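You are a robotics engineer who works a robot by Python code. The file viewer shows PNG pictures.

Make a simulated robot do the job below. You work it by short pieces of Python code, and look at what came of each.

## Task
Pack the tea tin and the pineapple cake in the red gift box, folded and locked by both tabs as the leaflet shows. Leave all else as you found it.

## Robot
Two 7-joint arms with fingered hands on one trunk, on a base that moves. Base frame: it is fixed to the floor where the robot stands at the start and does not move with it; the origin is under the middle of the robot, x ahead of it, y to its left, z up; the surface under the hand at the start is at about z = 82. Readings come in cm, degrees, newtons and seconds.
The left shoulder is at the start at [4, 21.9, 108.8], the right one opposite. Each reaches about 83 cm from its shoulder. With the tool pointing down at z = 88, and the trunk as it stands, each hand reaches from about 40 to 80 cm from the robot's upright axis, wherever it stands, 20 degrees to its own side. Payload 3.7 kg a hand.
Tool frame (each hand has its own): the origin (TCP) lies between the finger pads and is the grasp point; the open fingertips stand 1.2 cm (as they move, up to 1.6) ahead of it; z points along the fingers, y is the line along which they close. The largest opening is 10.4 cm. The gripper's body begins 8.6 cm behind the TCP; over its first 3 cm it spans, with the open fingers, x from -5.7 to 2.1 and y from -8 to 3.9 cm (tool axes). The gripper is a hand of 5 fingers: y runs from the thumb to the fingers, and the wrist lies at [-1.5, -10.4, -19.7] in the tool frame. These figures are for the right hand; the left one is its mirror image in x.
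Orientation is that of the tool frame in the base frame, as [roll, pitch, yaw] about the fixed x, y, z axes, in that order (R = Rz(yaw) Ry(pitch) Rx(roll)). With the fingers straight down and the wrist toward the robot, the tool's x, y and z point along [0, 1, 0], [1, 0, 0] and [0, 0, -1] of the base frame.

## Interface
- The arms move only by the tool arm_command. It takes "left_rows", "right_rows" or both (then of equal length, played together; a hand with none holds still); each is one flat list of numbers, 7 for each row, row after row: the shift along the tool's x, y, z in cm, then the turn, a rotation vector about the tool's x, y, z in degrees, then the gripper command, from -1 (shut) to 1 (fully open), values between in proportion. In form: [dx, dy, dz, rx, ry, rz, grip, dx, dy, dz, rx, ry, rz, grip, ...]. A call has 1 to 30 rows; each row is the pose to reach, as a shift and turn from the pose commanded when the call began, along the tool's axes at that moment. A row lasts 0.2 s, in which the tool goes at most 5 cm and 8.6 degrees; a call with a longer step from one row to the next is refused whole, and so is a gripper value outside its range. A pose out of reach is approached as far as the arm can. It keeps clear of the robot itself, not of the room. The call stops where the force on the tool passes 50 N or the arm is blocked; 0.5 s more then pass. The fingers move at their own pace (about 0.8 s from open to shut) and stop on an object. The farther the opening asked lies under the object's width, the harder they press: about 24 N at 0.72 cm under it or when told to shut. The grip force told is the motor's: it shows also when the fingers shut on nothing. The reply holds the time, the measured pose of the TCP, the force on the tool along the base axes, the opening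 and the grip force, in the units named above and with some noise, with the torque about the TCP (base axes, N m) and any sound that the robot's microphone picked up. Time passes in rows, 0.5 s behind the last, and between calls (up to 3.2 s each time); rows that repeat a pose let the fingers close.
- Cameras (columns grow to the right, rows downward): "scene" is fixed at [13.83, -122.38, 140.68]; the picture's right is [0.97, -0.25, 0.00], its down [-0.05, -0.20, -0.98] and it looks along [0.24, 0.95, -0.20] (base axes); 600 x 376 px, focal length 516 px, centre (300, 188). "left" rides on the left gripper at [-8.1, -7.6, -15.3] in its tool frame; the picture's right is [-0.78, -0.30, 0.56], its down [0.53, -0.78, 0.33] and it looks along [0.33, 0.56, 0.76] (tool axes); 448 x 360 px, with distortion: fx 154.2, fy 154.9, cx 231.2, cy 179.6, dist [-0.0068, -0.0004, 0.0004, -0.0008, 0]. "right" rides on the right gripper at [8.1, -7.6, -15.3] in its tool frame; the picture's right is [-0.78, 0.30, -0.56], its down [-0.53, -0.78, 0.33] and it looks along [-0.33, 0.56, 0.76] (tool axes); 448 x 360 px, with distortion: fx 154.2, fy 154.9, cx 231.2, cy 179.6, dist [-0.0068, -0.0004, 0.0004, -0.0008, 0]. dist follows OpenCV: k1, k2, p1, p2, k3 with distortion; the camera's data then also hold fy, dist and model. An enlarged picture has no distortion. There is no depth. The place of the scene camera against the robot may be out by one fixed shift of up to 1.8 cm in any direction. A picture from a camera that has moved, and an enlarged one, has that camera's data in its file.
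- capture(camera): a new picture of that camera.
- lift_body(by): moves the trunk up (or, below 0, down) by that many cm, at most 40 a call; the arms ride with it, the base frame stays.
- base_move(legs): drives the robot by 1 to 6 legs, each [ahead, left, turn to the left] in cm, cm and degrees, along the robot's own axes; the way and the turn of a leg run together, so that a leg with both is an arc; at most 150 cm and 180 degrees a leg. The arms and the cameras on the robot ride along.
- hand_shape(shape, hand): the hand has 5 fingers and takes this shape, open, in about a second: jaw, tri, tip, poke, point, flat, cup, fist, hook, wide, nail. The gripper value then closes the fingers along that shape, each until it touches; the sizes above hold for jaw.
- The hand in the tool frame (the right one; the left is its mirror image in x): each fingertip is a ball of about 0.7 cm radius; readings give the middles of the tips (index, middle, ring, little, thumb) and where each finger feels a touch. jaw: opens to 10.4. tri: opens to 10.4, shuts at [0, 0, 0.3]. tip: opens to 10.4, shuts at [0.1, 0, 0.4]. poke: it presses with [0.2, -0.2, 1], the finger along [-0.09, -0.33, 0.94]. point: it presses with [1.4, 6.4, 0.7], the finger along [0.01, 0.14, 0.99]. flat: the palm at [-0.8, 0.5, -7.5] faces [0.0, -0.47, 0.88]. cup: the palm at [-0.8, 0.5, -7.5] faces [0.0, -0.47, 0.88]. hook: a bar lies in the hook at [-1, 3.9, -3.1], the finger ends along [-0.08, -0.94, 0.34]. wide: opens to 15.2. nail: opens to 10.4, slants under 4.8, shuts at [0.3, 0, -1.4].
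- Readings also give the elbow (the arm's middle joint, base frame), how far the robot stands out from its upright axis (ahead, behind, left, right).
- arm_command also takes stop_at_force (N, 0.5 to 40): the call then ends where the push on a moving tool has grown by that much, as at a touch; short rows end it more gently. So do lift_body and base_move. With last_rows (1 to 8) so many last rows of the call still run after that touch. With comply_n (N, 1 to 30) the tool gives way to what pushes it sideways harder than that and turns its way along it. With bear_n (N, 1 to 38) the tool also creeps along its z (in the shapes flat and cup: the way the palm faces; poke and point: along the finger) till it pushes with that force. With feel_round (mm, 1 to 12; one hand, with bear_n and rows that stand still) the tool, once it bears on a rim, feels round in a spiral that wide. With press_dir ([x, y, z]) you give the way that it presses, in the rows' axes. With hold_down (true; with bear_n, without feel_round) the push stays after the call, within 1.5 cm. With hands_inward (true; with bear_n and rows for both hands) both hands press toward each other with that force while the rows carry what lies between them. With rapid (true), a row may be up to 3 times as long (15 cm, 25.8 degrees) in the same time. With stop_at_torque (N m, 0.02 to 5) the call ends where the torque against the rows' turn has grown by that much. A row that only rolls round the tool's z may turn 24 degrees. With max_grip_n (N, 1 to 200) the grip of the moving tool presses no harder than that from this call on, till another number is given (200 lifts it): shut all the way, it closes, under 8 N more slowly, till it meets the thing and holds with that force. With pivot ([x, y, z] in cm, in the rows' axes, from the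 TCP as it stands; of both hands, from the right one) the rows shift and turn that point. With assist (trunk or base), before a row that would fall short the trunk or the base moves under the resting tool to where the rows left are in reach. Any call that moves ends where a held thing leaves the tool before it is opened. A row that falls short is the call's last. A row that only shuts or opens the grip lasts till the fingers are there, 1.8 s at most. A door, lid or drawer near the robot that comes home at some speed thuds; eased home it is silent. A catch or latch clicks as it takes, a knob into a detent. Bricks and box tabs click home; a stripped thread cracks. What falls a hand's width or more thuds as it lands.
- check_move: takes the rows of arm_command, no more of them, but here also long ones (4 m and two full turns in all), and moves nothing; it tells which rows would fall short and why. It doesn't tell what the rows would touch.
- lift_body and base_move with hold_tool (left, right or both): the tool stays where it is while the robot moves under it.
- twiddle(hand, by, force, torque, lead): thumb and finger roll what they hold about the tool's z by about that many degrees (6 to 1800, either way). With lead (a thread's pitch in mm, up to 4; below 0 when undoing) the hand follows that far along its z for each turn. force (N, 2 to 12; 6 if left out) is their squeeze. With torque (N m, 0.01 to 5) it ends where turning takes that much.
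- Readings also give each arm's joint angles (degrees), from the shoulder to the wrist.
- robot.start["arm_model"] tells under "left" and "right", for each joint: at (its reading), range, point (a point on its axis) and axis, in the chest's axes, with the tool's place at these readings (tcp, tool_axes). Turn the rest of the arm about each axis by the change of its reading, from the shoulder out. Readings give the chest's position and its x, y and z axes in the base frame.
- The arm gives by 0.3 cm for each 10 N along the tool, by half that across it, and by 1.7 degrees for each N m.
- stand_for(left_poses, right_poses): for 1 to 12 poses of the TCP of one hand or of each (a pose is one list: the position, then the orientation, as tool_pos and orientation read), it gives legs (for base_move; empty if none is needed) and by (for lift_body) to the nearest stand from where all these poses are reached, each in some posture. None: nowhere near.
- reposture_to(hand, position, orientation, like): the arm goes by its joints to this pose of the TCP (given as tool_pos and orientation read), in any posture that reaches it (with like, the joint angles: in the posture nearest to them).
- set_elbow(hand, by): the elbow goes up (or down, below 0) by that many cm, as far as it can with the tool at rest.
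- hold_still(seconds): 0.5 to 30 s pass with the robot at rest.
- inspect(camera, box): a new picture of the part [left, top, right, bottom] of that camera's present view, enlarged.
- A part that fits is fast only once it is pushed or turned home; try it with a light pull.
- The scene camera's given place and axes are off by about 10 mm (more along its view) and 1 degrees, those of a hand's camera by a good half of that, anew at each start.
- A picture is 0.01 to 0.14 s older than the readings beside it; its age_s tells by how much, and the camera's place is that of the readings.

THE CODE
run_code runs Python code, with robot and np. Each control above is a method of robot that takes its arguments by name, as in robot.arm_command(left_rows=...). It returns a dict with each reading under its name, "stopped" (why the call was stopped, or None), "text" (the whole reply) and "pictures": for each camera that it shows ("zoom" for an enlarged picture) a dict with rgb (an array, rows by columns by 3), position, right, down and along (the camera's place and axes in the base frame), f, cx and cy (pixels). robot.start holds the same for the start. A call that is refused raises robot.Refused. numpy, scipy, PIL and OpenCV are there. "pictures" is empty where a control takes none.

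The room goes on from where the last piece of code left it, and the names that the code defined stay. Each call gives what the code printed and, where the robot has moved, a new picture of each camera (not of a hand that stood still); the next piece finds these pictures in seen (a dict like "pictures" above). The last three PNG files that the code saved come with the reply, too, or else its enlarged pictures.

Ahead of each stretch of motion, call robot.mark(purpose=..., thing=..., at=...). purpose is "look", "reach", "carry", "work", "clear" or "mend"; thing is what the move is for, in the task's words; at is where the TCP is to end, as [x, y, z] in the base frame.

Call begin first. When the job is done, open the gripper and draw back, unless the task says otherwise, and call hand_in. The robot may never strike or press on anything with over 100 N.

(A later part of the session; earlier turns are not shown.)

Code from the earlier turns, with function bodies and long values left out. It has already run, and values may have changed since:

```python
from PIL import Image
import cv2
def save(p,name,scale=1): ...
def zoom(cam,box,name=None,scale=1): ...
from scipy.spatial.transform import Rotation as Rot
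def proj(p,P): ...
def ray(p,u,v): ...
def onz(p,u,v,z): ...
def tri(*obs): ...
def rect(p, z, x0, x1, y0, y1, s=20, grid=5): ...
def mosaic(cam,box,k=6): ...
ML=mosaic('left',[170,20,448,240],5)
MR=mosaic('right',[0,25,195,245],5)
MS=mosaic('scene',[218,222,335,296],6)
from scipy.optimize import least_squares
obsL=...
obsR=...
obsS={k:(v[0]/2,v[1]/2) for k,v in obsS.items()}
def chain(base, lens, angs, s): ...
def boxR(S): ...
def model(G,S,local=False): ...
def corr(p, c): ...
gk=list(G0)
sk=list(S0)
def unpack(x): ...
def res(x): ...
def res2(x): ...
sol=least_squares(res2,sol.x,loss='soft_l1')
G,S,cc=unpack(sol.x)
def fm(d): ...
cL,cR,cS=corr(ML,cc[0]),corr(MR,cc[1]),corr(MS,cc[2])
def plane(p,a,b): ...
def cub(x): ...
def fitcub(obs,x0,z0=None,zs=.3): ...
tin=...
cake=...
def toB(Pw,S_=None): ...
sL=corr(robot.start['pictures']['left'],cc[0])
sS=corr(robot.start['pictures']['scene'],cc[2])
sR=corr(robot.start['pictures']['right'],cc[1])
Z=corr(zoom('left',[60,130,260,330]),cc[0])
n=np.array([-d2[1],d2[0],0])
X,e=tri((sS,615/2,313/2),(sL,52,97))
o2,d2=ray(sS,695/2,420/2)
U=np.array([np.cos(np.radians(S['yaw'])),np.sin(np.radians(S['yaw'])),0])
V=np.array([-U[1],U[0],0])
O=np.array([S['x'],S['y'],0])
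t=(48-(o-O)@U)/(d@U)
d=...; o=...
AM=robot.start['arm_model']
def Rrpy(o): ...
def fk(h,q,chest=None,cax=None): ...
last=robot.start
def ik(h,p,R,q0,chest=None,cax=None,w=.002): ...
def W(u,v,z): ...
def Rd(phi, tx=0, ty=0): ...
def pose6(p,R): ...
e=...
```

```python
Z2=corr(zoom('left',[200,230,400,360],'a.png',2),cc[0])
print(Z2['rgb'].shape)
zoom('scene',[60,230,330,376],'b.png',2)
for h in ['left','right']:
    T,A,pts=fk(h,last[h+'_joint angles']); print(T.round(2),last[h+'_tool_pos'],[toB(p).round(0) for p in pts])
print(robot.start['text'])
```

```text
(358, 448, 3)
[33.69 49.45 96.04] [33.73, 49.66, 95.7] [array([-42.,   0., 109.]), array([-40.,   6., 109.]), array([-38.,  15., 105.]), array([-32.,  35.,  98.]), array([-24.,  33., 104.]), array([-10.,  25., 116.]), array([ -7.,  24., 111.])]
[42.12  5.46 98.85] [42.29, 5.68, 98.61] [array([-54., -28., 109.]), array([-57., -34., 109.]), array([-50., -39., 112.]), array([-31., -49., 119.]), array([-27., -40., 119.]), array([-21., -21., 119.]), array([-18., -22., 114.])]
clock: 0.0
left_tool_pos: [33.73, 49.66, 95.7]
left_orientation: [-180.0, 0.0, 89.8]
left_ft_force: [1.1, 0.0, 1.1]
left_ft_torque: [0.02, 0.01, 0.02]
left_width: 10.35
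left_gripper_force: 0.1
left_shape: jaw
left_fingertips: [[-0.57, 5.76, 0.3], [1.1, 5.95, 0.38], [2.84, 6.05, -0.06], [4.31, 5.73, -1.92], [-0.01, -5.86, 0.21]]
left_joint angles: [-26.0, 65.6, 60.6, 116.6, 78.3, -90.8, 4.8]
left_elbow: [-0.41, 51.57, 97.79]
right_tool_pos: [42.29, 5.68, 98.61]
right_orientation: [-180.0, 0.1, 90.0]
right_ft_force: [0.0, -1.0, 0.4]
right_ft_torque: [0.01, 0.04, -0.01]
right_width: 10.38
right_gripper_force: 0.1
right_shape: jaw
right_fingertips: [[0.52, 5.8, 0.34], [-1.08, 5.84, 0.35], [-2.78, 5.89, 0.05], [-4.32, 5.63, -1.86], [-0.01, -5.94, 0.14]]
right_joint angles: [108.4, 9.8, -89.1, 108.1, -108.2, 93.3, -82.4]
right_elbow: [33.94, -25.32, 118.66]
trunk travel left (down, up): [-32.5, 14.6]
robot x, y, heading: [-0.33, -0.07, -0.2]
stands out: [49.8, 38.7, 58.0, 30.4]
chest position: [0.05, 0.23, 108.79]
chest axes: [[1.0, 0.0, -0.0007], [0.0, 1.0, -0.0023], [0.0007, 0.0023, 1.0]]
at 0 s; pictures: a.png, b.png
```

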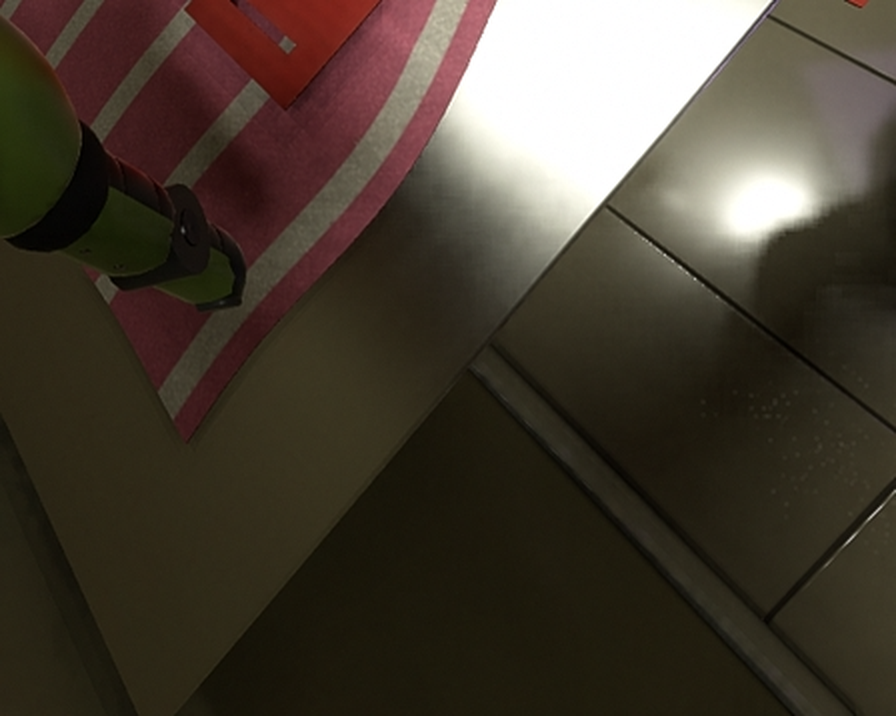

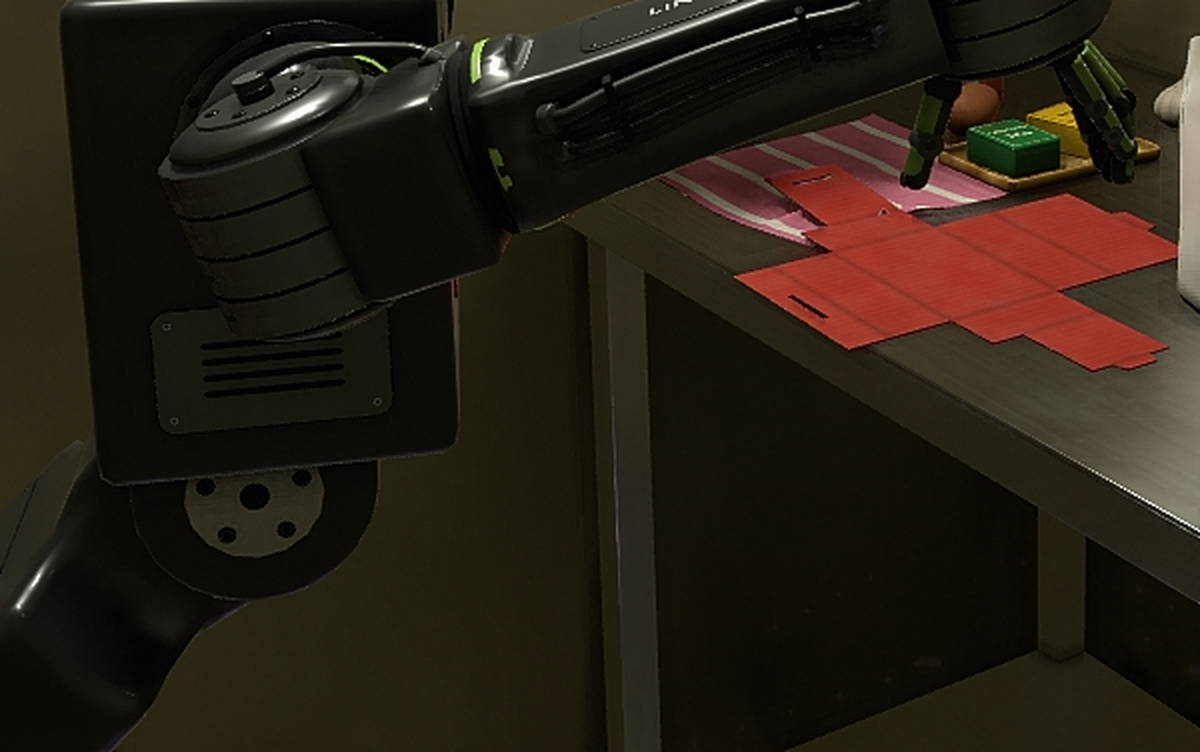

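```python
for u,v in [(495,345),(858,712)]: print('skirting',toB(onz(Z2,u/2,v/2,0)).round(1))
for u,v in [(130,712),(5,415),(175,712),(770,5)]: print('table',toB(onz(Z2,u/2,v/2,82.4)).round(1))
from scipy.spatial.transform import Slerp
def interp(p0,R0,p1,R1,s):
    return p0+(p1-p0)*s, Rot.from_rotvec(Rot.from_matrix(R1@R0.T).as_rotvec()*s).as_matrix()@R0
def chest_at(u,v,hd,z=108.8):
    a=np.radians(np.degrees(np.arctan2(U[1],U[0]))+hd); return W(u,v,z),[[np.cos(a),np.sin(a),0],[-np.sin(a),np.cos(a),0],[0,0,1]]
def simpath(h,q,poses,ch=None,n=6,pr=True):
    ch=ch or (None,None); T,A,_=fk(h,q,*ch); mv=-99
    for p,R in poses:
        for s in np.linspace(0,1,n+1)[1:]:
            pp,RR=interp(T,A,p,R,s); q,e=ik(h,pp,RR,q,*ch); pts=fk(h,q,*ch)[2]; mv=max(mv,toB(pts[3])[1])
        T,A=p,R
        if pr: print(q.round(0),'err',round(e,2),'elbow',toB(pts[3]).round(0),'wrist',toB(pts[5]).round(0),'max v',round(mv))
    return q
q=np.array(last['left_joint angles'])
hov=(W(12,15,95),Rd(-70,0,-20))
print(hov[1][:,2]@U,hov[1][:,2]@V)
q=simpath('left',q,[hov])
for s in np.linspace(0,1,6)[1:]:
    ch=chest_at(-52.1+7.6*s,-12.1+3.1*s,-23.5*(1-s)); q,e=ik('left',*hov,q,*ch); print(q.round(0),round(e,2),toB(fk('left',q,*ch)[2][3]).round(0))
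q=simpath('left',q,[(W(18.4,16.2,85),Rd(-89,0,-20)),(W(0,2.6,90),Rd(0,0,-20)),(W(25.5,17.2,85),Rd(-75,0,-25)),(W(25.5,17.2,85),Rd(15,0,0)),(W(1,20,84),Rd(0,0,20))],ch)
qr=np.array(last['right_joint angles']); Tr,Ar,_=fk('right',qr)
for s in np.linspace(0,1,6)[1:]:
    ch=chest_at(-52.1+7.6*s,-12.1+3.1*s,-23.5*(1-s)); qr,e=ik('right',Tr,Ar,qr,*ch); print(qr.round(0),round(e,2),toB(fk('right',qr,*ch)[2][3]).round(0))
```

```text
skirting [-11.5  43.6   0. ]
skirting [-48.   43.3   0. ]
table [-10.5  42.3  82.4]
table [ 0.1 42.  82.4]
table [-11.5  40.5  82.4]
table [-11.2   8.7  82.4]
-0.3213938048432696 -0.11697777844051102
[-64. 123.  38.  38. 162. -90. -70.] err 0.61 elbow [-14.  24. 115.] wrist [ 15.  27. 113.] max v 35
[-64. 126.  40.  43. 162. -86. -68.] 0.99 [-14.  25. 116.]
[-64. 131.  41.  48. 162. -82. -66.] 1.34 [-15.  27. 117.]
[-64. 135.  42.  52. 162. -78. -64.] 1.77 [-15.  28. 118.]
[-64. 140.  44.  55. 162. -75. -63.] 2.24 [-16.  29. 119.]
[-64. 144.  45.  58. 162. -73. -62.] 2.73 [-16.  30. 119.]
[-64. 145.  36.  66. 162. -58. -83.] err 11.09 elbow [-16.  30. 119.] wrist [ 11.  25. 109.] max v 30
[-39. 145.  14. 127. 162.  15.   1.] err 4.51 elbow [-23.  30. 128.] wrist [-10.  17. 106.] max v 32
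[-64. 145.  29.  63.  -0.  49.  99.] err 14.79 elbow [-16.  30. 119.] wrist [ 11.  29. 108.] max v 33
[-64. 145.  23.  74. -17.   5. 170.] err 9.56 elbow [-16.  30. 119.] wrist [  8.  27. 102.] max v 33
[-52. 136.  29. 125.  47. -60.  88.] err 0.0 elbow [-21.  34. 122.] wrist [ -9.  15. 103.] max v 34
[ 109.   16.  -89.  115. -107.   96.  -78.] 0.0 [-28. -50. 119.]
[ 110.   23.  -89.  122. -105.   99.  -74.] 0.0 [-26. -50. 119.]
[ 111.   29.  -89.  129. -103.  102.  -69.] 0.0 [-23. -50. 119.]
[ 112.   35.  -88.  136. -100.  105.  -64.] 0.0 [-20. -50. 119.]
[113.  40. -86. 142. -95. 108. -59.] 0.06 [-17. -50. 119.]
at 0 s; pictures: none, as the robot has not moved
```

```python
def jac(h,q,ch):
    T,A,pts=fk(h,q,*ch); J=np.zeros((6,7))
    for i in range(7):
        dq=np.array(q,float); dq[i]+=.1; T2,A2,_=fk(h,dq,*ch); J[:,i]=np.r_[T2-T,Rot.from_matrix(A2@A.T).as_rotvec()*20]/.1
    return T,A,pts,J
def ik(h,p,R,q0,chest=None,cax=None,ez=None):
    rg=np.array(AM[h]['range']); q=np.array(q0,float); ch=(chest,cax)
    for it in range(60):
        T,A,pts,J=jac(h,q,ch); e=np.r_[p-T,Rot.from_matrix(R@A.T).as_rotvec()*20]
        if ez is not None:
            g=np.array([(fk(h,q+.1*np.eye(7)[i],*ch)[2][3][2]-pts[3][2])/.1 for i in range(7)]); J=np.vstack([J,g*.3]); e=np.r_[e,(ez-pts[3][2])*.3]
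        if np.linalg.norm(e)<.01: break
        w=np.clip(np.minimum(q-rg[:,0],rg[:,1]-q)/15,.05,1)
        dq=w*(J.T@np.linalg.solve((J*w)@J.T+1e-4*np.eye(len(e)),e)); dq*=min(1,6/np.abs(dq).max())
        q=np.clip(q+dq,rg[:,0]+1,rg[:,1]-1)
    return q,np.linalg.norm(e[:6])
q=np.array(last['left_joint angles']); Tl,Al,_=fk('left',q)
for ez in (98,92,88,85):
    q1,e=ik('left',Tl,Al,q,ez=ez); print(ez,q1.round(0),round(e,2),toB(fk('left',q1)[2][3]).round(0))
hov=(W(11,15,95),Rd(-60,0,20))
for ez in (98,88):
  for bu,bv in [(-44.5,-11)]:
    print('---',ez,bu,bv)
    q,e=ik('left',Tl,Al,np.array(last['left_joint angles']),ez=ez)
    q=simpath('left',q,[hov])
    for s in np.linspace(0,1,4)[1:]:
        ch=chest_at(-52.1+(bu+52.1)*s,-12.1+(bv+12.1)*s,-23.5*(1-s)); q,e=ik('left',*hov,q,*ch); print(q.round(0),round(e,2),toB(fk('left',q,*ch)[2][3]).round(0))
    q=simpath('left',q,[(W(18.4,16.2,85),Rd(-89,0,20)),(W(0,2.6,85),Rd(0,0,20)),(W(25.5,17.2,85),Rd(-75,0,25)),(W(25.5,17.2,85),Rd(15,0,0)),(W(1,20,84),Rd(0,0,-20))],ch)
```

```text
98 [-26.  66.  60. 117.  78. -91.   5.] 0.0 [-32.  35.  98.]
92 [   3.   55.   48.  117.   67. -109.   -1.] 0.0 [-27.  30.  92.]
88 [  19.   45.   46.  117.   55. -114.   -9.] 4.56 [-23.  25.  89.]
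85 [  25.   41.   47.  118.   49. -114.  -14.] 7.27 [-21.  22.  88.]
--- 98 -44.5 -11
[-27.  92.  35.  96.  96. -56. -37.] err 0.0 elbow [-25.  34. 110.] wrist [  1.  21. 114.] max v 35
[-36. 107.  34.  97. 107. -44. -37.] 0.0 [-25.  35. 116.]
[-44. 118.  38.  97. 113. -37. -37.] 0.0 [-24.  35. 119.]
[-50. 128.  43.  97. 117. -33. -38.] 0.0 [-24.  35. 121.]
[ -65.  142.   44.   59.  163.  -50. -110.] err 10.52 elbow [-17.  29. 119.] wrist [ 12.  26. 113.] max v 35
[ -65.  146.  112.  143.  163.  114. -144.] err 64.17 elbow [-16.  27. 121.] wrist [-27.  -0. 124.] max v 35
[ -65.  146.   45.   50.  163.  -41. -102.] err 16.08 elbow [-15.  27. 119.] wrist [ 14.  26. 116.] max v 35
[-65. 146.  40.  60.  95. -37.  55.] err 12.34 elbow [-15.  27. 119.] wrist [ 13.  23. 112.] max v 35
[-39. 111.  14. 115.  78. -19.  54.] err 0.0 elbow [-32.  40. 117.] wrist [ -9.  28. 102.] max v 40
--- 88 -44.5 -11
[  34.   45.   22.   96.   53. -105.  -50.] err 0.0 elbow [-18.  22.  92.] wrist [  1.  21. 114.] max v 24
[  40.   39.   12.   97.   53. -104.  -48.] 0.0 [-18.  23.  92.]
[  45.   32.    3.   97.   52. -104.  -46.] 0.0 [-18.  24.  92.]
[  49.   26.   -5.   97.   51. -104.  -45.] 0.0 [-18.  24.  92.]
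[ 58.  23. -10.  55.  61. -94. -93.] err 0.0 elbow [-15.  23.  95.] wrist [ 13.  27. 104.] max v 24
[  24.   -7.  -24.  122.  -29. -114.   -1.] err 0.01 elbow [-26.   6.  81.] wrist [-10.  -3. 104.] max v 24
[ 65.  18.  -8.  39.  50. -78. -92.] err 0.0 elbow [-12.  20.  98.] wrist [ 16.  25. 104.] max v 24
[ 59.   8.  -5.  55.   1. -78.  13.] err 0.0 elbow [-13.  15.  95.] wrist [ 15.  16. 105.] max v 24
[  20.   15.   25.  115.   37. -106.    1.] err 0.01 elbow [-28.  20.  81.] wrist [ -9.  28. 102.] max v 24
at 0 s; pictures: none, as the robot has not moved
```

```python
cmd={h:(np.array(last[h+'_tool_pos'],float),Rrpy(last[h+'_orientation'])) for h in ['left','right']}
grip={'left':1.,'right':1.}
def meas(h,r=None):
    r=r or last; return np.array(r[h+'_tool_pos'],float),Rrpy(r[h+'_orientation'])
def BX(p): p=np.asarray(p,float); return np.array([(p-O)@U,(p-O)@V,p[2]])
def BV(f): f=np.asarray(f,float); return np.array([f@U,f@V,f[2]])
def show(r,hands=('left','right')):
    print('t',r['clock'],'stopped',r['stopped'])
    for h in hands:
        if h+'_tool_pos' not in r: continue
        p,R=meas(h,r)
        print(h,'tcp',BX(p).round(2),'err',BV(p-cmd[h][0]).round(2),round(np.degrees(np.linalg.norm(Rot.from_matrix(R@cmd[h][1].T).as_rotvec())),1),'F',BV(r[h+'_ft_force']).round(1),'w',r[h+'_width'],'g',r[h+'_gripper_force'],'elbow',BX(r[h+'_elbow']).round(0),'q',np.round(r[h+'_joint angles']).astype(int))
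    known=('clock','left_tool','left_ori','left_ft_f','left_ft_t','left_width','left_gripper_f','left_shape','left_fingertips','left_joint','left_elbow','right_tool','right_ori','right_ft_f','right_ft_t','right_width','right_gripper_f','right_shape','right_fingertips','right_joint','right_elbow','trunk travel','robot x','stands out','chest')
    for l in r['text'].split('\n'):
        if l and not l.startswith(known): print('  >',l)
def upd(r,sync=()):
    global last
    last={**last,**r}
    for h in sync: cmd[h]=meas(h)
    return r
def gw(w): return float(np.clip(2*w/10.4-1,-1,1))
def dense(h,wps,v=4.,a=7.):
    # wps: (pos, R, grip or None[, rows]) ; returns poses row by row
    p0,R0=cmd[h]; g0=grip[h]; out=[]
    for w in wps:
        p,R=np.array(w[0],float),w[1]; g=w[2] if len(w)>2 and w[2] is not None else g0
        n=int(max(1,np.ceil(np.linalg.norm(p-p0)/v-1e-6),np.ceil(np.degrees(np.linalg.norm(Rot.from_matrix(R@R0.T).as_rotvec()))/a-1e-6)))
        if len(w)>3: n=max(n,w[3])
        for i in range(1,n+1): out.append((*interp(p0,R0,p,R,i/n),g))
        p0,R0,g0=p,R,g
    return out
def torows(h,ps):
    p0,R0=cmd[h]; rows=[]
    for p,R,g in ps: rows+=list(R0.T@(p-p0))+list(np.degrees(Rot.from_matrix(R0.T@R).as_rotvec()))+[g]
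    return [round(float(x),4) for x in rows]
def go(left=None,right=None,v=4.,a=7.,quiet=False,check=False,**kw):
    D={h:dense(h,w,v,a) for h,w in (('left',left),('right',right)) if w}
    n=max(len(d) for d in D.values())
    for h in D: D[h]+=[D[h][-1]]*(n-len(D[h]))
    if check:
        st=max(1,int(np.ceil(n/30))); print(n,'rows',robot.check_move(**{h+'_rows':torows(h,D[h][::-1][::st][::-1]) for h in D})['text']); return
    k=int(np.ceil(n/30)); m=int(np.ceil(n/k))
    for i in range(0,n,m):
        r=upd(robot.arm_command(**{h+'_rows':torows(h,D[h][i:i+m]) for h in D},**kw))
        for h in D:
            e=D[h][i:i+m][-1]; cmd[h]=(e[0],e[1]); grip[h]=e[2]
            if r['stopped'] or 'bear_n' in kw or 'comply_n' in kw: cmd[h]=meas(h)
        if not quiet or r['stopped']: show(r,list(D))
        if r['stopped']: break
    return r
def mark(p,t,at): robot.mark(purpose=p,thing=t,at=[round(float(x),1) for x in at])
def tips(h):
    p,R=meas(h); return np.array([BX(p+R@np.array(t)) for t in last[h+'_fingertips']])
q0=np.array(last['left_joint angles']); q1=np.array([34.,45,22,96,53,-105,-50])
for s in np.linspace(0,1,6):
    T,A,pts=fk('left',q0+(q1-q0)*s); print(BX(T).round(0),BX(pts[3]).round(0))
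mark('reach','tea tin',hov[0])
r=upd(robot.hand_shape(shape='tri',hand='left')); print(r['left_fingertips'])
p6=pose6(*hov)
r=upd(robot.reposture_to(hand='left',position=p6[:3],orientation=p6[3:],like=[float(x) for x in q1]),['left']); show(r)
print(cmd['left'][0]-hov[0])
```

```text
[-1. 20. 96.] [-32.  35.  98.]
[ 0. 21. 95.] [-30.  33.  95.]
[ 3. 22. 94.] [-28.  31.  93.]
[ 5. 21. 93.] [-25.  28.  91.]
[ 8. 18. 93.] [-22.  25.  91.]
[11. 15. 95.] [-18.  22.  92.]
[[-0.78, 5.76, 0.28], [0.87, 5.89, 0.37], [2.53, -0.82, -5.03], [3.57, -1.07, -5.57], [-0.01, -5.86, 0.21]]
t 3.9 stopped None
left tcp [11.11 15.   95.11] err [0. 0. 0.] 0.0 F [-0.6 -0.2 -0.3] w 10.2 g 0.1 elbow [-20.  27.  94.] q [ 29  55  16  96  64 -95 -43]
right tcp [-10.92 -23.8   98.74] err [ 0.1  -0.03  0.13] 0.1 F [ 0.2  0.1 -0.8] w 10.38 g 0.1 elbow [-31. -49. 119.] q [ 108   10  -89  108 -108   93  -82]
[0.10219266 0.04707425 0.11      ]
at 4 s; pictures: scene, left
```

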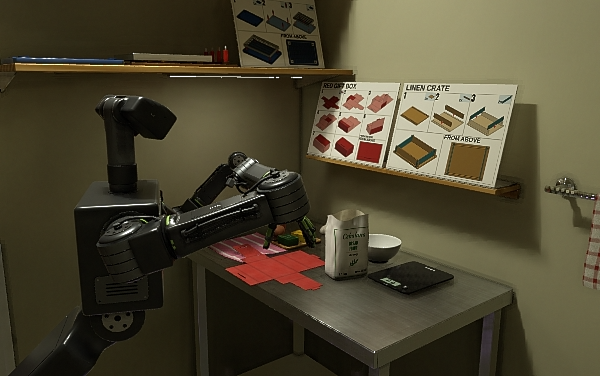

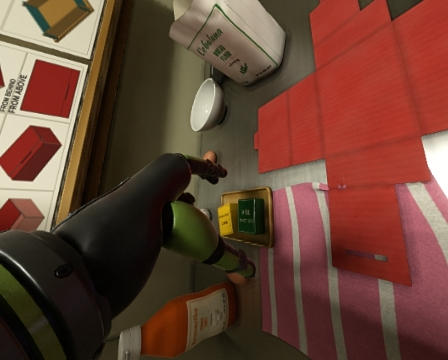

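```python
ML2=mosaic('left',[200,10,448,300],4)
x,y,hd=last['robot x, y, heading']; tgt=W(-44.5,-10.5,0); th=23.5-hd
d=Rot.from_euler('z',-(hd+th/2),degrees=True).apply(tgt-np.array([x,y,0]))/np.sinc(np.radians(th/2)/np.pi)
print(d,th)
mark('reach','tea tin',cmd['left'][0])
r=upd(robot.base_move(legs=[[float(d[0]),float(d[1]),float(th)]],hold_tool='both')); show(r); print(r['robot x, y, heading'],BX(r['chest position']),r['stands out'])
save(ML2,'a.png')
```

```text
[7.46287432 3.17518066 0.        ] 23.7
t 8.1 stopped None
left tcp [11.   14.8  94.98] err [-0.11 -0.2  -0.13] 0.3 F [-0.1  0.4  0.2] w 10.2 g 0.0 elbow [-19.  29.  93.] q [ 51  34 -15  99  59 -96 -38]
right tcp [-11.18 -23.95  98.61] err [-0.17 -0.18  0.  ] 0.1 F [ 0.2 -0.5 -0.1] w 10.38 g 0.1 elbow [-16. -50. 120.] q [113  37 -86 142 -95 109 -56]
[6.37, 4.76, 23.5] [-44.09217112 -10.46336084 108.84      ] [60.2, 38.6, 46.6, 45.6]
at 8 s; pictures: scene, a.png
```

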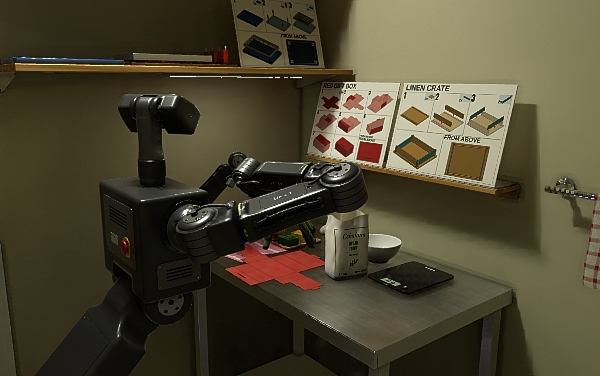

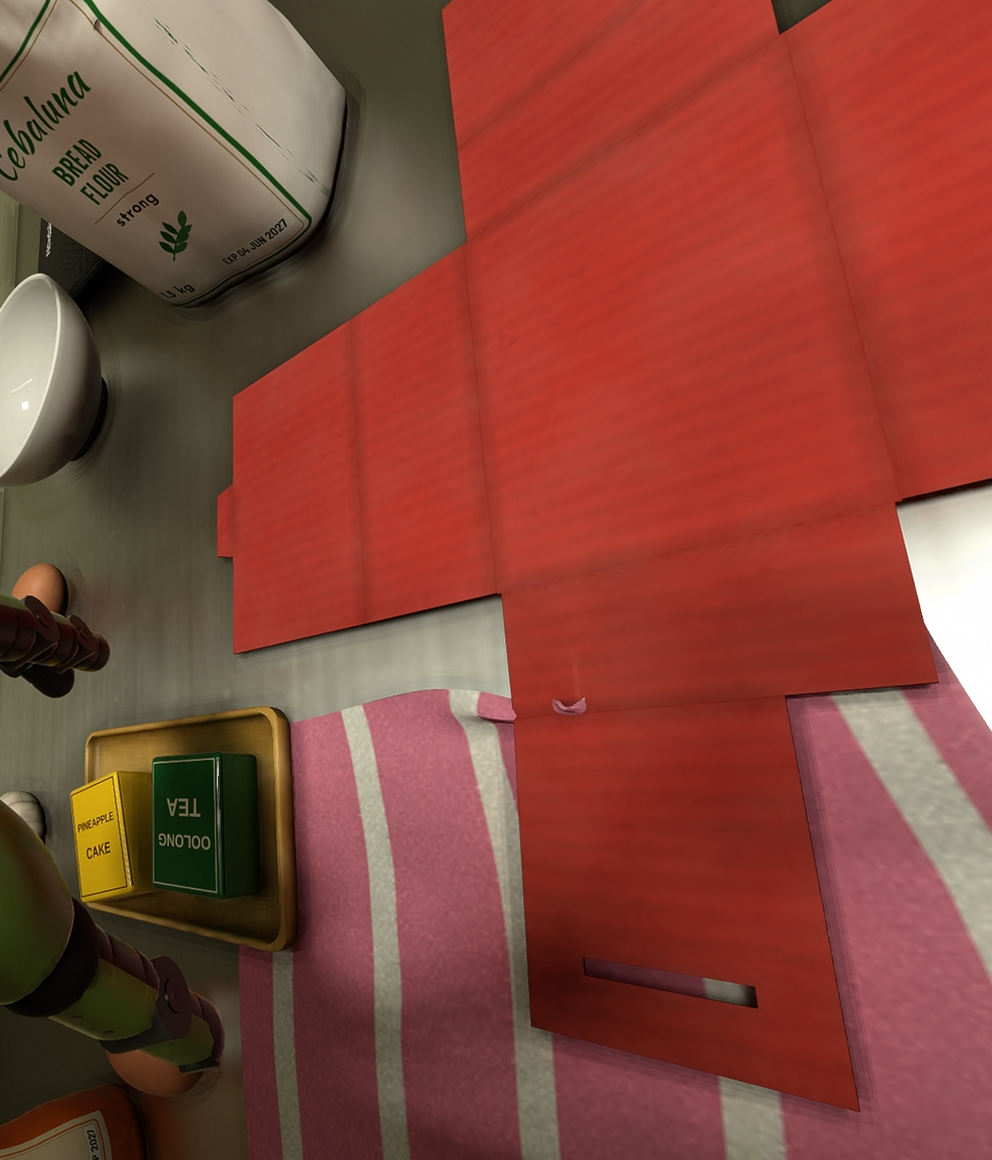

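```python
obsL2=dict(FBR=(467,243),FFR=(779,35),RWB=(443,12),LidR=(233,397),LidL=(234,653),BTbR=(233,484),BTtR=(218,495),BTtL=(218,555),BTbL=(233,557),FBL=(501,593),FFL=(897,501),LWF=(938,682),LWN=(786,694),LWB=(514,719),LFB=(531,1026),LFF=(860,1111),LS0B=(584,957),LS1B=(584,975),LS1F=(757,1007),LS0F=(755,986))
for k in ['BWL','BWR','FWL','FWR']: obsL.pop(k,None); obsR.pop(k,None)
tinobs=[(0,'FRt',251,612),(0,'NRt',306,645),(0,'NRb',334,672)]+[(2,k,u/2,v/2) for k,u,v in [('NLt',713,165),('NRt',843,217),('FRt',970,191),('FLt',840,139),('NRb',845,298),('NLb',715,251),('FRb',968,269)]]+[(3,'FRt',152,755),(3,'NRt',223,751),(3,'NLt',224,899),(3,'FLt',151,889),(3,'NRb',257,755),(3,'NLb',259,893)]
cakeobs=[(0,'FRt',165,591),(0,'NRt',215,602),(0,'NLt',167,703),(0,'FLt',116,684)]+[(2,k,u/2,v/2) for k,u,v in [('NLt',876,131),('FLt',975,94),('NRb',1040,246)]]+[(3,'FRt',69,791),(3,'NRt',118,770),(3,'NLt',133,895),(3,'FLt',81,903)]
nb=len(gk)+len(sk)
def res3(x):
    G,S,c=unpack(x[:nb+18]); e=x[nb+18:nb+30].reshape(2,6); ti=x[nb+30:nb+37]; ca=x[nb+37:]; P=model(G,S); r=[]
    cams=[corr(ML,c[0]+e[0]),corr(MR,c[1]),corr(MS,c[2]),corr(ML2,c[0]+e[1])]; sg=[1.2,1.2,.6,1.3]
    for q,o,s in zip(cams,[obsL,obsR,obsS,obsL2],sg):
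        ks=list(o); r+=list(((proj(q,[P[k] for k in ks])-np.array([o[k] for k in ks]))/s).ravel())
    for ob,xx in [(tinobs,ti),(cakeobs,ca)]:
        o=cub(xx)
        for i,k,u,v in ob: r+=list((proj(cams[i],o[k])[0]-(u,v))/sg[i]/1.3)
    r.append((ti[2]-ca[2])/.05)
    for i in range(2): r+=list(c[i,:3]/.35)+list(c[i,3:]/.4)+list(e[i,:3]/.08)+list(e[i,3:]/.1)
    r+=list(c[2,:3]/1.3)+list(c[2,3:]/.8)+[(G['hb']-5.3)/.1,(G['hf']-5.1)/.1]
    return np.array(r)
sol3=least_squares(res3,np.r_[sol.x,np.zeros(12),tin,cake]); G,S,cc=unpack(sol3.x[:nb+18]); tin=sol3.x[nb+30:nb+37]; cake=sol3.x[nb+37:]
sd=np.sqrt(np.diag(np.linalg.inv(sol3.jac.T@sol3.jac)))
print(fm(G)); print(' '.join('%s=%.2f(%.2f)'%(k,v,s) for (k,v),s in zip(S.items(),sd[len(gk):]))); print(cc.round(2),sd[nb:nb+18].reshape(3,6).round(2)); print(np.sqrt(np.mean(sol3.fun**2)),np.abs(sol3.fun).max())
print(BX(tin[:3]).round(2),tin[3:].round(2),sd[nb+30:nb+33].round(2)); print(BX(cake[:3]).round(2),cake[3:].round(2))
P=model(G,S)
for k in ['FBL','FBR','FFR','FFL','RFF','RFB','LFF','LFB','LidL','LidR','LipL']: print(k,BX(P[k]).round(2),end='; ')
CC={'left':cc[0].copy(),'right':cc[1].copy(),'scene':cc[2].copy()}
c2=corr(ML2,cc[0])
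for u,v in [(285,712),(292,945),(88,735)]: print('tray',BX(onz(c2,u,v,83.5)).round(1))
```

```text
a=4.31 b=7.53 hl=4.50 hr=5.02 hf=5.10 hb=5.30 n=2.35 ll=9.41 lr=7.43 lip=3.21 lid=8.28 tl=1.13 rtb=1.57 rtt=1.18 btb=2.15 btt=1.79 ls0=7.24 ls1=7.69 lsw=1.74 fs0=1.55 fs1=2.00 fsw=2.38
x=42.90(0.20) y=31.56(0.16) z=83.06(0.30) yaw=22.03(0.22) lw=0.47(0.39) lf=4.38(0.46) rw=7.05(0.30) rf=-7.52(0.38) rt=2.19(1.09) fw=6.15(0.53) fl=-5.93(1.46) bw=21.07(283959.57) bl=-39.06(425088.94) bt=16.38(141128.34) roll=2.04(0.18) pitch=-0.68(0.20)
[[-0.7  -1.18  0.52 -0.55  1.59  1.55]
 [ 0.15 -1.28  0.09 -2.88 -0.62 -0.65]
 [-3.15 -4.09  1.79 -1.28  0.99  1.21]] [[0.18 0.17 0.24 0.19 0.18 0.21]
 [0.2  0.18 0.25 0.2  0.23 0.22]
 [0.62 0.51 1.04 0.17 0.22 0.17]]
5.107086988280479 69.93012193317729
[18.41 15.32 82.89] [22.09  4.67  6.51  2.56] [0.25 0.22 0.31]
[25.45 16.14 82.82] [35.47  4.76  6.34  2.38]
FBL [ 4.35  7.13 83.38]; FBR [ 3.98 -7.91 82.85]; FFR [-4.64 -7.7  82.74]; FFL [-4.27  7.35 83.28]; RFF [ -2.6  -20.17  82.88]; RFB [  3.67 -20.33  82.96]; LFF [-1.58 21.12 84.64]; LFB [ 4.68 20.96 84.71]; LidL [17.18  6.83 82.88]; LidR [16.8  -8.21 82.35]; LipL [-12.55   7.54  83.74]; tray [13.7 10.3 83.5]
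tray [14.2 20.4 83.5]
tray [29.  10.1 83.5]
at 8 s; pictures: none, as the robot has not moved
```

```python
obsL2.pop('RWB'); obsL2['RFB']=(443,12); obsL2['BWL']=(364,623); obsL2['BWR']=(351,322); obsR['BWR']=(581,429)
sol3=least_squares(res3,np.r_[sol.x,np.zeros(12),tin,cake],loss='soft_l1'); G,S,cc=unpack(sol3.x[:nb+18]); tin=sol3.x[nb+30:nb+37]; cake=sol3.x[nb+37:]
sd=np.sqrt(np.diag(np.linalg.inv(sol3.jac.T@sol3.jac)))
print(fm(G)); print(' '.join('%s=%.2f(%.2f)'%(k,v,s) for (k,v),s in zip(S.items(),sd[len(gk):]))); print(cc.round(2),sd[nb:nb+18].reshape(3,6).round(2),sol3.x[nb+18:nb+30].round(2)); print(np.sqrt(np.mean(sol3.fun**2)),np.abs(sol3.fun).max())
print(BX(tin[:3]).round(2),tin[3:].round(2),sd[nb+30:nb+33].round(2)); print(BX(cake[:3]).round(2),cake[3:].round(2))
P=model(G,S)
for k in ['FBL','FBR','FFR','FFL','RFF','RFB','LFF','LFB','LidL','LidR','LipL']: print(k,BX(P[k]).round(2),end='; ')
CC={'left':cc[0].copy(),'right':cc[1].copy(),'scene':cc[2].copy()}
c2=corr(ML2,cc[0])
for u,v in [(285,712),(292,945),(88,735)]: print('tray',BX(onz(c2,u,v,83.5)).round(1))
```

```text
a=4.47 b=7.62 hl=4.59 hr=4.76 hf=5.10 hb=5.42 n=2.47 ll=9.55 lr=7.63 lip=3.21 lid=7.44 tl=1.15 rtb=1.60 rtt=1.20 btb=2.18 btt=1.80 ls0=7.37 ls1=7.83 lsw=1.79 fs0=1.49 fs1=1.94 fsw=2.38
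x=42.78(0.24) y=31.68(0.18) z=82.76(0.37) yaw=23.41(0.28) lw=0.18(0.44) lf=5.30(0.53) rw=0.82(0.38) rf=0.54(0.48) rt=-0.18(1.28) fw=0.38(0.63) fl=-0.55(1.80) bw=-1.33(0.95) bl=2.07(1.59) bt=-1.03(1.66) roll=1.50(0.22) pitch=-0.31(0.25)
[[ 0.2  -0.14 -0.34  0.1  -0.4   0.03]
 [-0.3   0.04  0.18 -0.29 -0.19 -0.42]
 [-1.66 -1.4  -0.34 -0.28  0.16 -0.45]] [[0.21 0.18 0.32 0.23 0.22 0.26]
 [0.25 0.2  0.33 0.24 0.27 0.28]
 [0.81 0.66 1.14 0.21 0.28 0.2 ]] [ 0.02 -0.03  0.01  0.01 -0.04  0.02 -0.01  0.02 -0.03 -0.01  0.02 -0.02]
0.9071297718271375 3.4354850025152754
[18.14 16.04 83.09] [24.28  4.81  6.47  2.55] [0.3  0.24 0.39]
[25.33 17.06 83.09] [37.63  4.97  6.43  2.46]
FBL [ 4.27  7.5  82.98]; FBR [ 4.25 -7.74 82.58]; FFR [-4.69 -7.73 82.53]; FFL [-4.67  7.51 82.93]; RFF [ -2.23 -20.12  82.47]; RFB [  4.24 -20.13  82.51]; LFF [-2.19 21.58 84.24]; LFB [ 4.28 21.57 84.28]; LidL [17.13  7.48 83.02]; LidR [17.12 -7.76 82.62]; LipL [-12.98   7.52  82.91]; tray [13.6 10.9 83.5]
tray [13.7 21.  83.5]
tray [29.7 10.8 83.5]
at 8 s; pictures: none, as the robot has not moved
```

```python
def pic(cam,box=None,k=3):
    if box is None:
        p=robot.capture(camera=cam)['pictures'][cam]
    else: p=mosaic(cam,box,k)
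    return corr(p,CC[cam])
def draw(p,segs=(),pts=(),name='a.png',scale=1,col=(0,255,255)):
    im=np.asarray(p['rgb']).astype(np.uint8).copy()
    if scale!=1: im=cv2.resize(im,None,fx=scale,fy=scale,interpolation=cv2.INTER_CUBIC)
    for a,b in segs:
        uv=proj(p,[a,b])*scale-.5
        if uv.min()>-5e3 and np.abs(uv).max()<2e4: cv2.line(im,tuple((uv[0]*16).astype(int).tolist()),tuple((uv[1]*16).astype(int).tolist()),col,1,cv2.LINE_AA,4)
    for a in pts:
        uv=proj(p,a)[0]*scale-.5
        if np.abs(uv).max()<5e3: cv2.drawMarker(im,tuple(uv.astype(int).tolist()),(255,255,0),cv2.MARKER_CROSS,10,1)
    Image.fromarray(im).save(name)
def cubsegs(x):
    o=cub(x); return [(o[a],o[b]) for a,b in [('NLt','NRt'),('NRt','FRt'),('FRt','FLt'),('FLt','NLt'),('NLt','NLb'),('NRt','NRb'),('NLb','NRb')]]
def wtips(h):
    p,R=meas(h); return [p+R@np.array(t) for t in last[h+'_fingertips']]
Rt=Rd(-89.2,0,15); pt=W(18.1,16.04,85.2)
cmd['left']=meas('left'); cmd['right']=meas('right')
mark('reach','tea tin',pt)
go(left=[(pt+[0,0,3.5],Rt,gw(8.0))]); print(last['left_fingertips'],tips('left').round(2))
p=pic('left',[150,120,330,300],5); draw(p,cubsegs(tin)+cubsegs(cake),wtips('left'))
```

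```text
t 10.3 stopped None
left tcp [18.14 16.16 88.71] err [0.04 0.12 0.01] 0.2 F [ 0.1 -0.4  0.3] w 7.97 g 0.0 elbow [-14.  25.  99.] q [ 65  27 -21  53  70 -96 -85]
  > left joints allow a turn about the tool's z of: [30.0, -240.0]
[[-0.73, 4.73, 0.36], [0.9, 4.73, 0.42], [2.48, -0.72, -5.47], [3.66, -0.76, -6.21], [0.02, -4.78, 0.35]] [[17.59 11.42 88.17]
 [19.18 11.44 88.53]
 [19.12 16.88 94.64]
 [20.06 16.93 95.66]
 [18.2  20.94 88.39]]
at 10 s; pictures: scene, left, a.png
```

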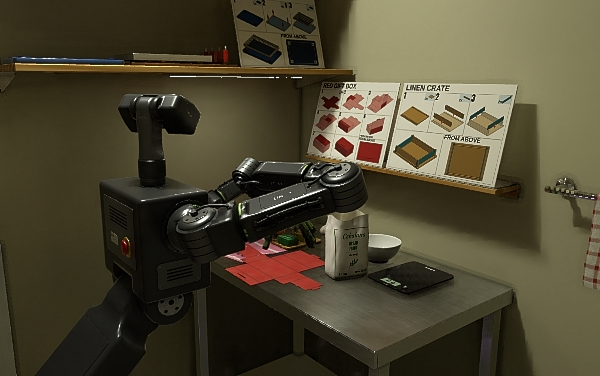

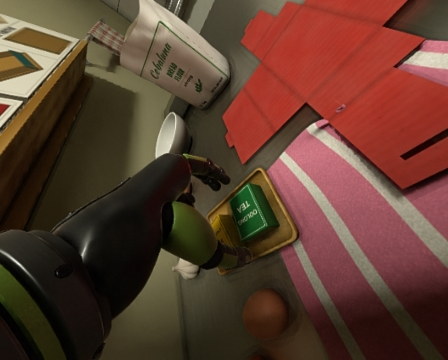

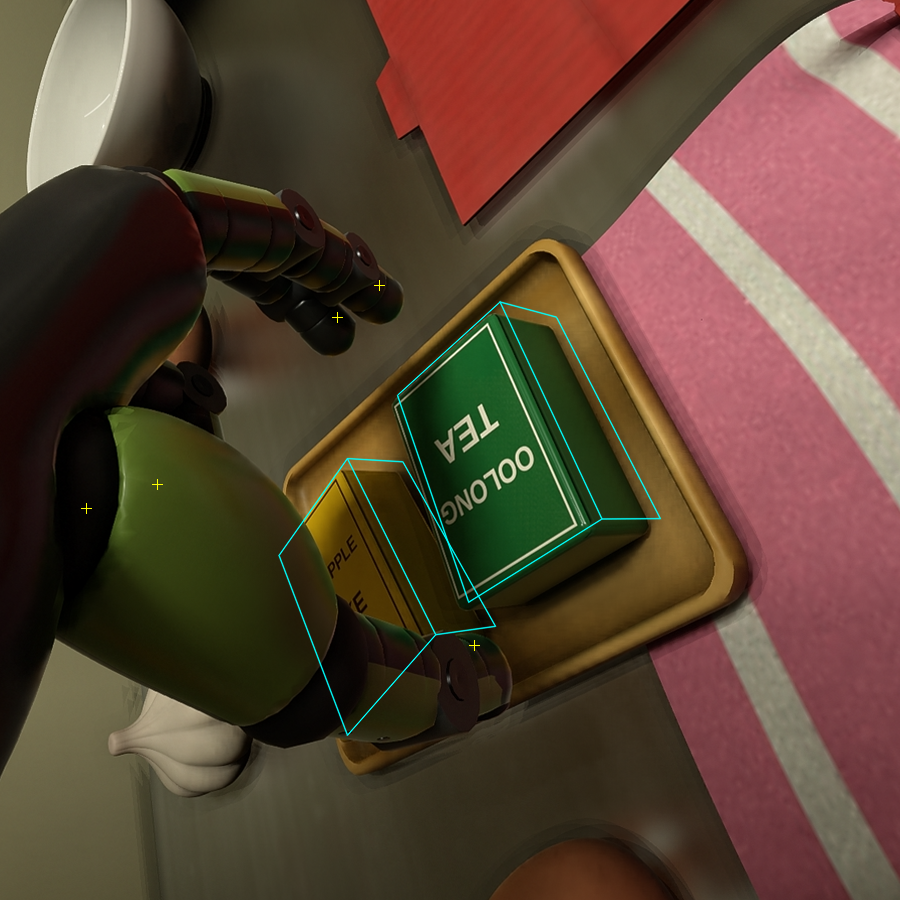

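```python
ps=[robot.capture(camera='left') for i in range(6)]
print(np.std([r['pictures']['left']['position'] for r in ps],0),np.std([r['pictures']['left']['along'] for r in ps],0))
print([r['left_tool_pos'] for r in ps] if 'left_tool_pos' in ps[0] else ps[0].keys())
ML3=mosaic('left',[150,120,330,300],5)
print(ML3['position'],meas('left')[0]+meas('left')[1]@np.array([-8.1,-7.6,-15.3]))
ft3=wtips('left'); ftobs3=[(ft3[0],(380,300)),(ft3[1],(331,331)),(ft3[4],(480,669))]
obsL3=dict(LidL=(465,222),BTbL=(419,126),BTtL=(399,138),BTtR=(375,80),BTbR=(389,55))
tinobs3=tinobs+[(4,'NRt',496,314),(4,'FRt',393,406),(4,'FLt',460,611),(4,'NLt',593,531),(4,'NRb',551,329),(4,'NLb',648,532)]
cakeobs3=cakeobs+[(4,'NRt',346,470),(4,'NRb',397,472)]
def res4(x):
    G,S,c=unpack(x[:nb+18]); e=x[nb+18:nb+36].reshape(3,6); ti=x[nb+36:nb+43]; ca=x[nb+43:]; P=model(G,S); r=[]
    cams=[corr(ML,c[0]+e[0]),corr(MR,c[1]),corr(MS,c[2]),corr(ML2,c[0]+e[1]),corr(ML3,c[0]+e[2])]; sg=[1.2,1.2,.6,1.3,1.5]
    for q,o,s in zip(cams,[obsL,obsR,obsS,obsL2,obsL3],sg):
        ks=list(o); r+=list(((proj(q,[P[k] for k in ks])-np.array([o[k] for k in ks]))/s).ravel())
    for ob,xx in [(tinobs3,ti),(cakeobs3,ca)]:
        o=cub(xx)
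        for i,k,u,v in ob: r+=list((proj(cams[i],o[k])[0]-(u,v))/sg[i]/1.3)
    q=corr(ML3,c[0])
    for X,uv in ftobs3: r+=list((proj(q,X)[0]-uv)/4)
    r.append((ti[2]-ca[2])/.05)
    for i in range(2): r+=list(c[i,:3]/.35)+list(c[i,3:]/.4)
    for i in range(3): r+=list(e[i,:3]/.08)+list(e[i,3:]/.1)
    r+=list(c[2,:3]/1.3)+list(c[2,3:]/.8)+[(G['hb']-5.3)/.1,(G['hf']-5.1)/.1]
    return np.array(r)
sol4=least_squares(res4,np.r_[sol3.x[:nb+30],np.zeros(6),tin,cake],loss='soft_l1'); G,S,cc=unpack(sol4.x[:nb+18]); tin=sol4.x[nb+36:nb+43]; cake=sol4.x[nb+43:]
sd=np.sqrt(np.diag(np.linalg.inv(sol4.jac.T@sol4.jac)))
print(fm(G)); print(' '.join('%s=%.2f(%.2f)'%(k,v,s) for (k,v),s in zip(S.items(),sd[len(gk):]))); print(cc.round(2),sd[nb:nb+18].reshape(3,6).round(2),sol4.x[nb+18:nb+36].round(2)); print(np.sqrt(np.mean(sol4.fun**2)),np.abs(sol4.fun).max())
print(BX(tin[:3]).round(2),tin[3:].round(2),sd[nb+36:nb+39].round(2)); print(BX(cake[:3]).round(2),cake[3:].round(2))
P=model(G,S)
for k in ['FBL','FBR','FFR','FFL','RFF','RFB','LFF','LFB','LidL','LidR','LipL']: print(k,BX(P[k]).round(2),end='; ')
CC={'left':cc[0].copy(),'right':cc[1].copy(),'scene':cc[2].copy()}
draw(corr(ML3,cc[0]),cubsegs(tin)+cubsegs(cake),wtips('left'))
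```

```text
[7.10542736e-15 7.10542736e-15 0.00000000e+00] [0. 0. 0.]
dict_keys(['stopped', 'text', 'taken', 'pictures'])
[ 39.3   56.08 101.36] [ 39.27769416  56.02001611 101.40502089]
a=4.47 b=7.61 hl=4.59 hr=4.75 hf=5.10 hb=5.42 n=2.47 ll=9.55 lr=7.61 lip=3.19 lid=7.42 tl=1.15 rtb=1.60 rtt=1.20 btb=2.18 btt=1.80 ls0=7.37 ls1=7.83 lsw=1.79 fs0=1.48 fs1=1.93 fsw=2.37
x=43.09(0.12) y=31.53(0.12) z=82.70(0.20) yaw=23.22(0.26) lw=0.18(0.45) lf=5.26(0.54) rw=0.79(0.38) rf=0.57(0.48) rt=-0.13(1.30) fw=0.34(0.62) fl=-0.58(1.78) bw=-1.42(0.94) bl=2.34(1.59) bt=-0.82(1.63) roll=1.30(0.20) pitch=-0.16(0.22)
[[ 0.12 -0.41  0.01  0.24 -0.16  0.06]
 [-0.28 -0.17  0.35 -0.45  0.07 -0.39]
 [-1.94 -1.97 -0.07 -0.51  0.38 -0.45]] [[0.09 0.11 0.15 0.21 0.18 0.24]
 [0.23 0.19 0.18 0.24 0.25 0.25]
 [0.77 0.6  0.89 0.19 0.26 0.19]] [ 0.05 -0.02 -0.03 -0.   -0.02  0.02 -0.08  0.12 -0.01  0.02 -0.03 -0.05
  0.03 -0.02  0.04 -0.03  0.04  0.01]
0.9258718964671266 3.349058041467856
[18.44 15.73 82.92] [23.9   4.79  6.44  2.54] [0.16 0.1  0.21]
[25.65 16.76 82.91] [37.12  4.93  6.45  2.41]
FBL [ 4.52  7.2  82.89]; FBR [ 4.45 -8.01 82.55]; FFR [-4.48 -7.97 82.52]; FFL [-4.41  7.24 82.86]; RFF [ -2.07 -20.34  82.49]; RFB [  4.4  -20.37  82.51]; LFF [-1.89 21.31 84.11]; LFB [ 4.58 21.28 84.13]; LidL [17.35  7.15 82.91]; LidR [17.29 -8.06 82.56]; LipL [-12.71   7.28  82.86];
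at 10 s; pictures: a.png
```

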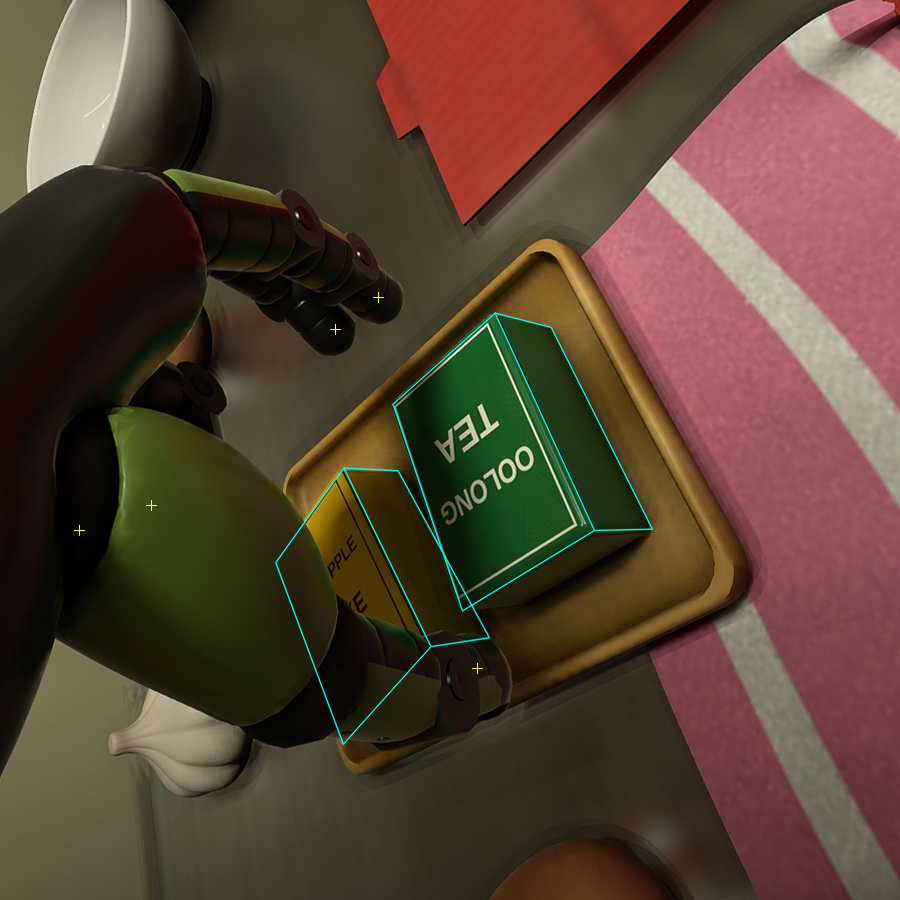

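```python
Rt=Rd(-89.6,0,15); pt=W(18.3,15.73,84.95)
mark('reach','tea tin',pt)
go(left=[(pt,Rt,gw(8.0))],v=2)
r=go(left=[(pt,Rt,-1)],max_grip_n=9); print(tips('left').round(2))
if 5.9<r['left_width']<6.8:
    Rp=Rd(-0.3,0,15); pp=W(0.0,-2.95,86.0)
    mark('carry','tea tin',pp-[0,0,1.4])
    go(left=[(pt+[0,0,1.5],Rt),(W(17,14.5,89),Rd(-82,0,15)),(W(3,-0.5,89),Rd(-14,0,15)),(W(0.5,-2.6,87.5),Rd(-4,0,15)),(pp,Rp)],v=3.5)
    p=pic('left',[170,60,400,290],4); save(p,'a.png')
```

```text
t 11.1 stopped None
left tcp [18.16 15.78 84.98] err [-0.14  0.05  0.03] 0.4 F [0.7 0.4 0. ] w 7.97 g 0.0 elbow [-14.  25.  97.] q [ 62  26 -21  51  70 -93 -89]
  > left joints allow a turn about the tool's z of: [30.0, -230.0]
t 12.8 stopped None
left tcp [18.16 15.78 85.01] err [-0.14  0.05  0.06] 0.4 F [-0.3  0.8 -0.3] w 6.15 g 8.9 elbow [-14.  24.  97.] q [ 62  26 -21  51  70 -93 -89]
  > left_mean force: [-0.18, -0.04, -0.06]
  > left_touch: [[-0.89, 3.5, 0.43], [0.92, 3.35, 0.46], -, -, [-0.04, -3.21, 0.35]]
  > right_mean force: [-0.06, -0.23, 0.12]
  > left joints allow a turn about the tool's z of: [30.0, -230.0]
[[17.41 11.86 84.44]
 [19.12 11.97 84.77]
 [19.04 16.43 91.61]
 [19.9  16.46 92.44]
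 [18.2  19.61 84.72]]
t 16.5 stopped None
left tcp [-0.14 -2.91 85.9 ] err [-0.14  0.04 -0.1 ] 0.3 F [ 0.5  0.7 -0.9] w 6.32 g 9.0 elbow [-12.  22.  97.] q [  66   22  -72  119   32 -115   69]
  > left_touch: [[-0.9, 3.32, 0.33], [0.91, 3.25, 0.35], -, -, [0.03, -3.28, 0.32]]
  > left joints allow a turn about the tool's z of: [240.0, -110.0]
at 17 s; pictures: scene, left, a.png
```

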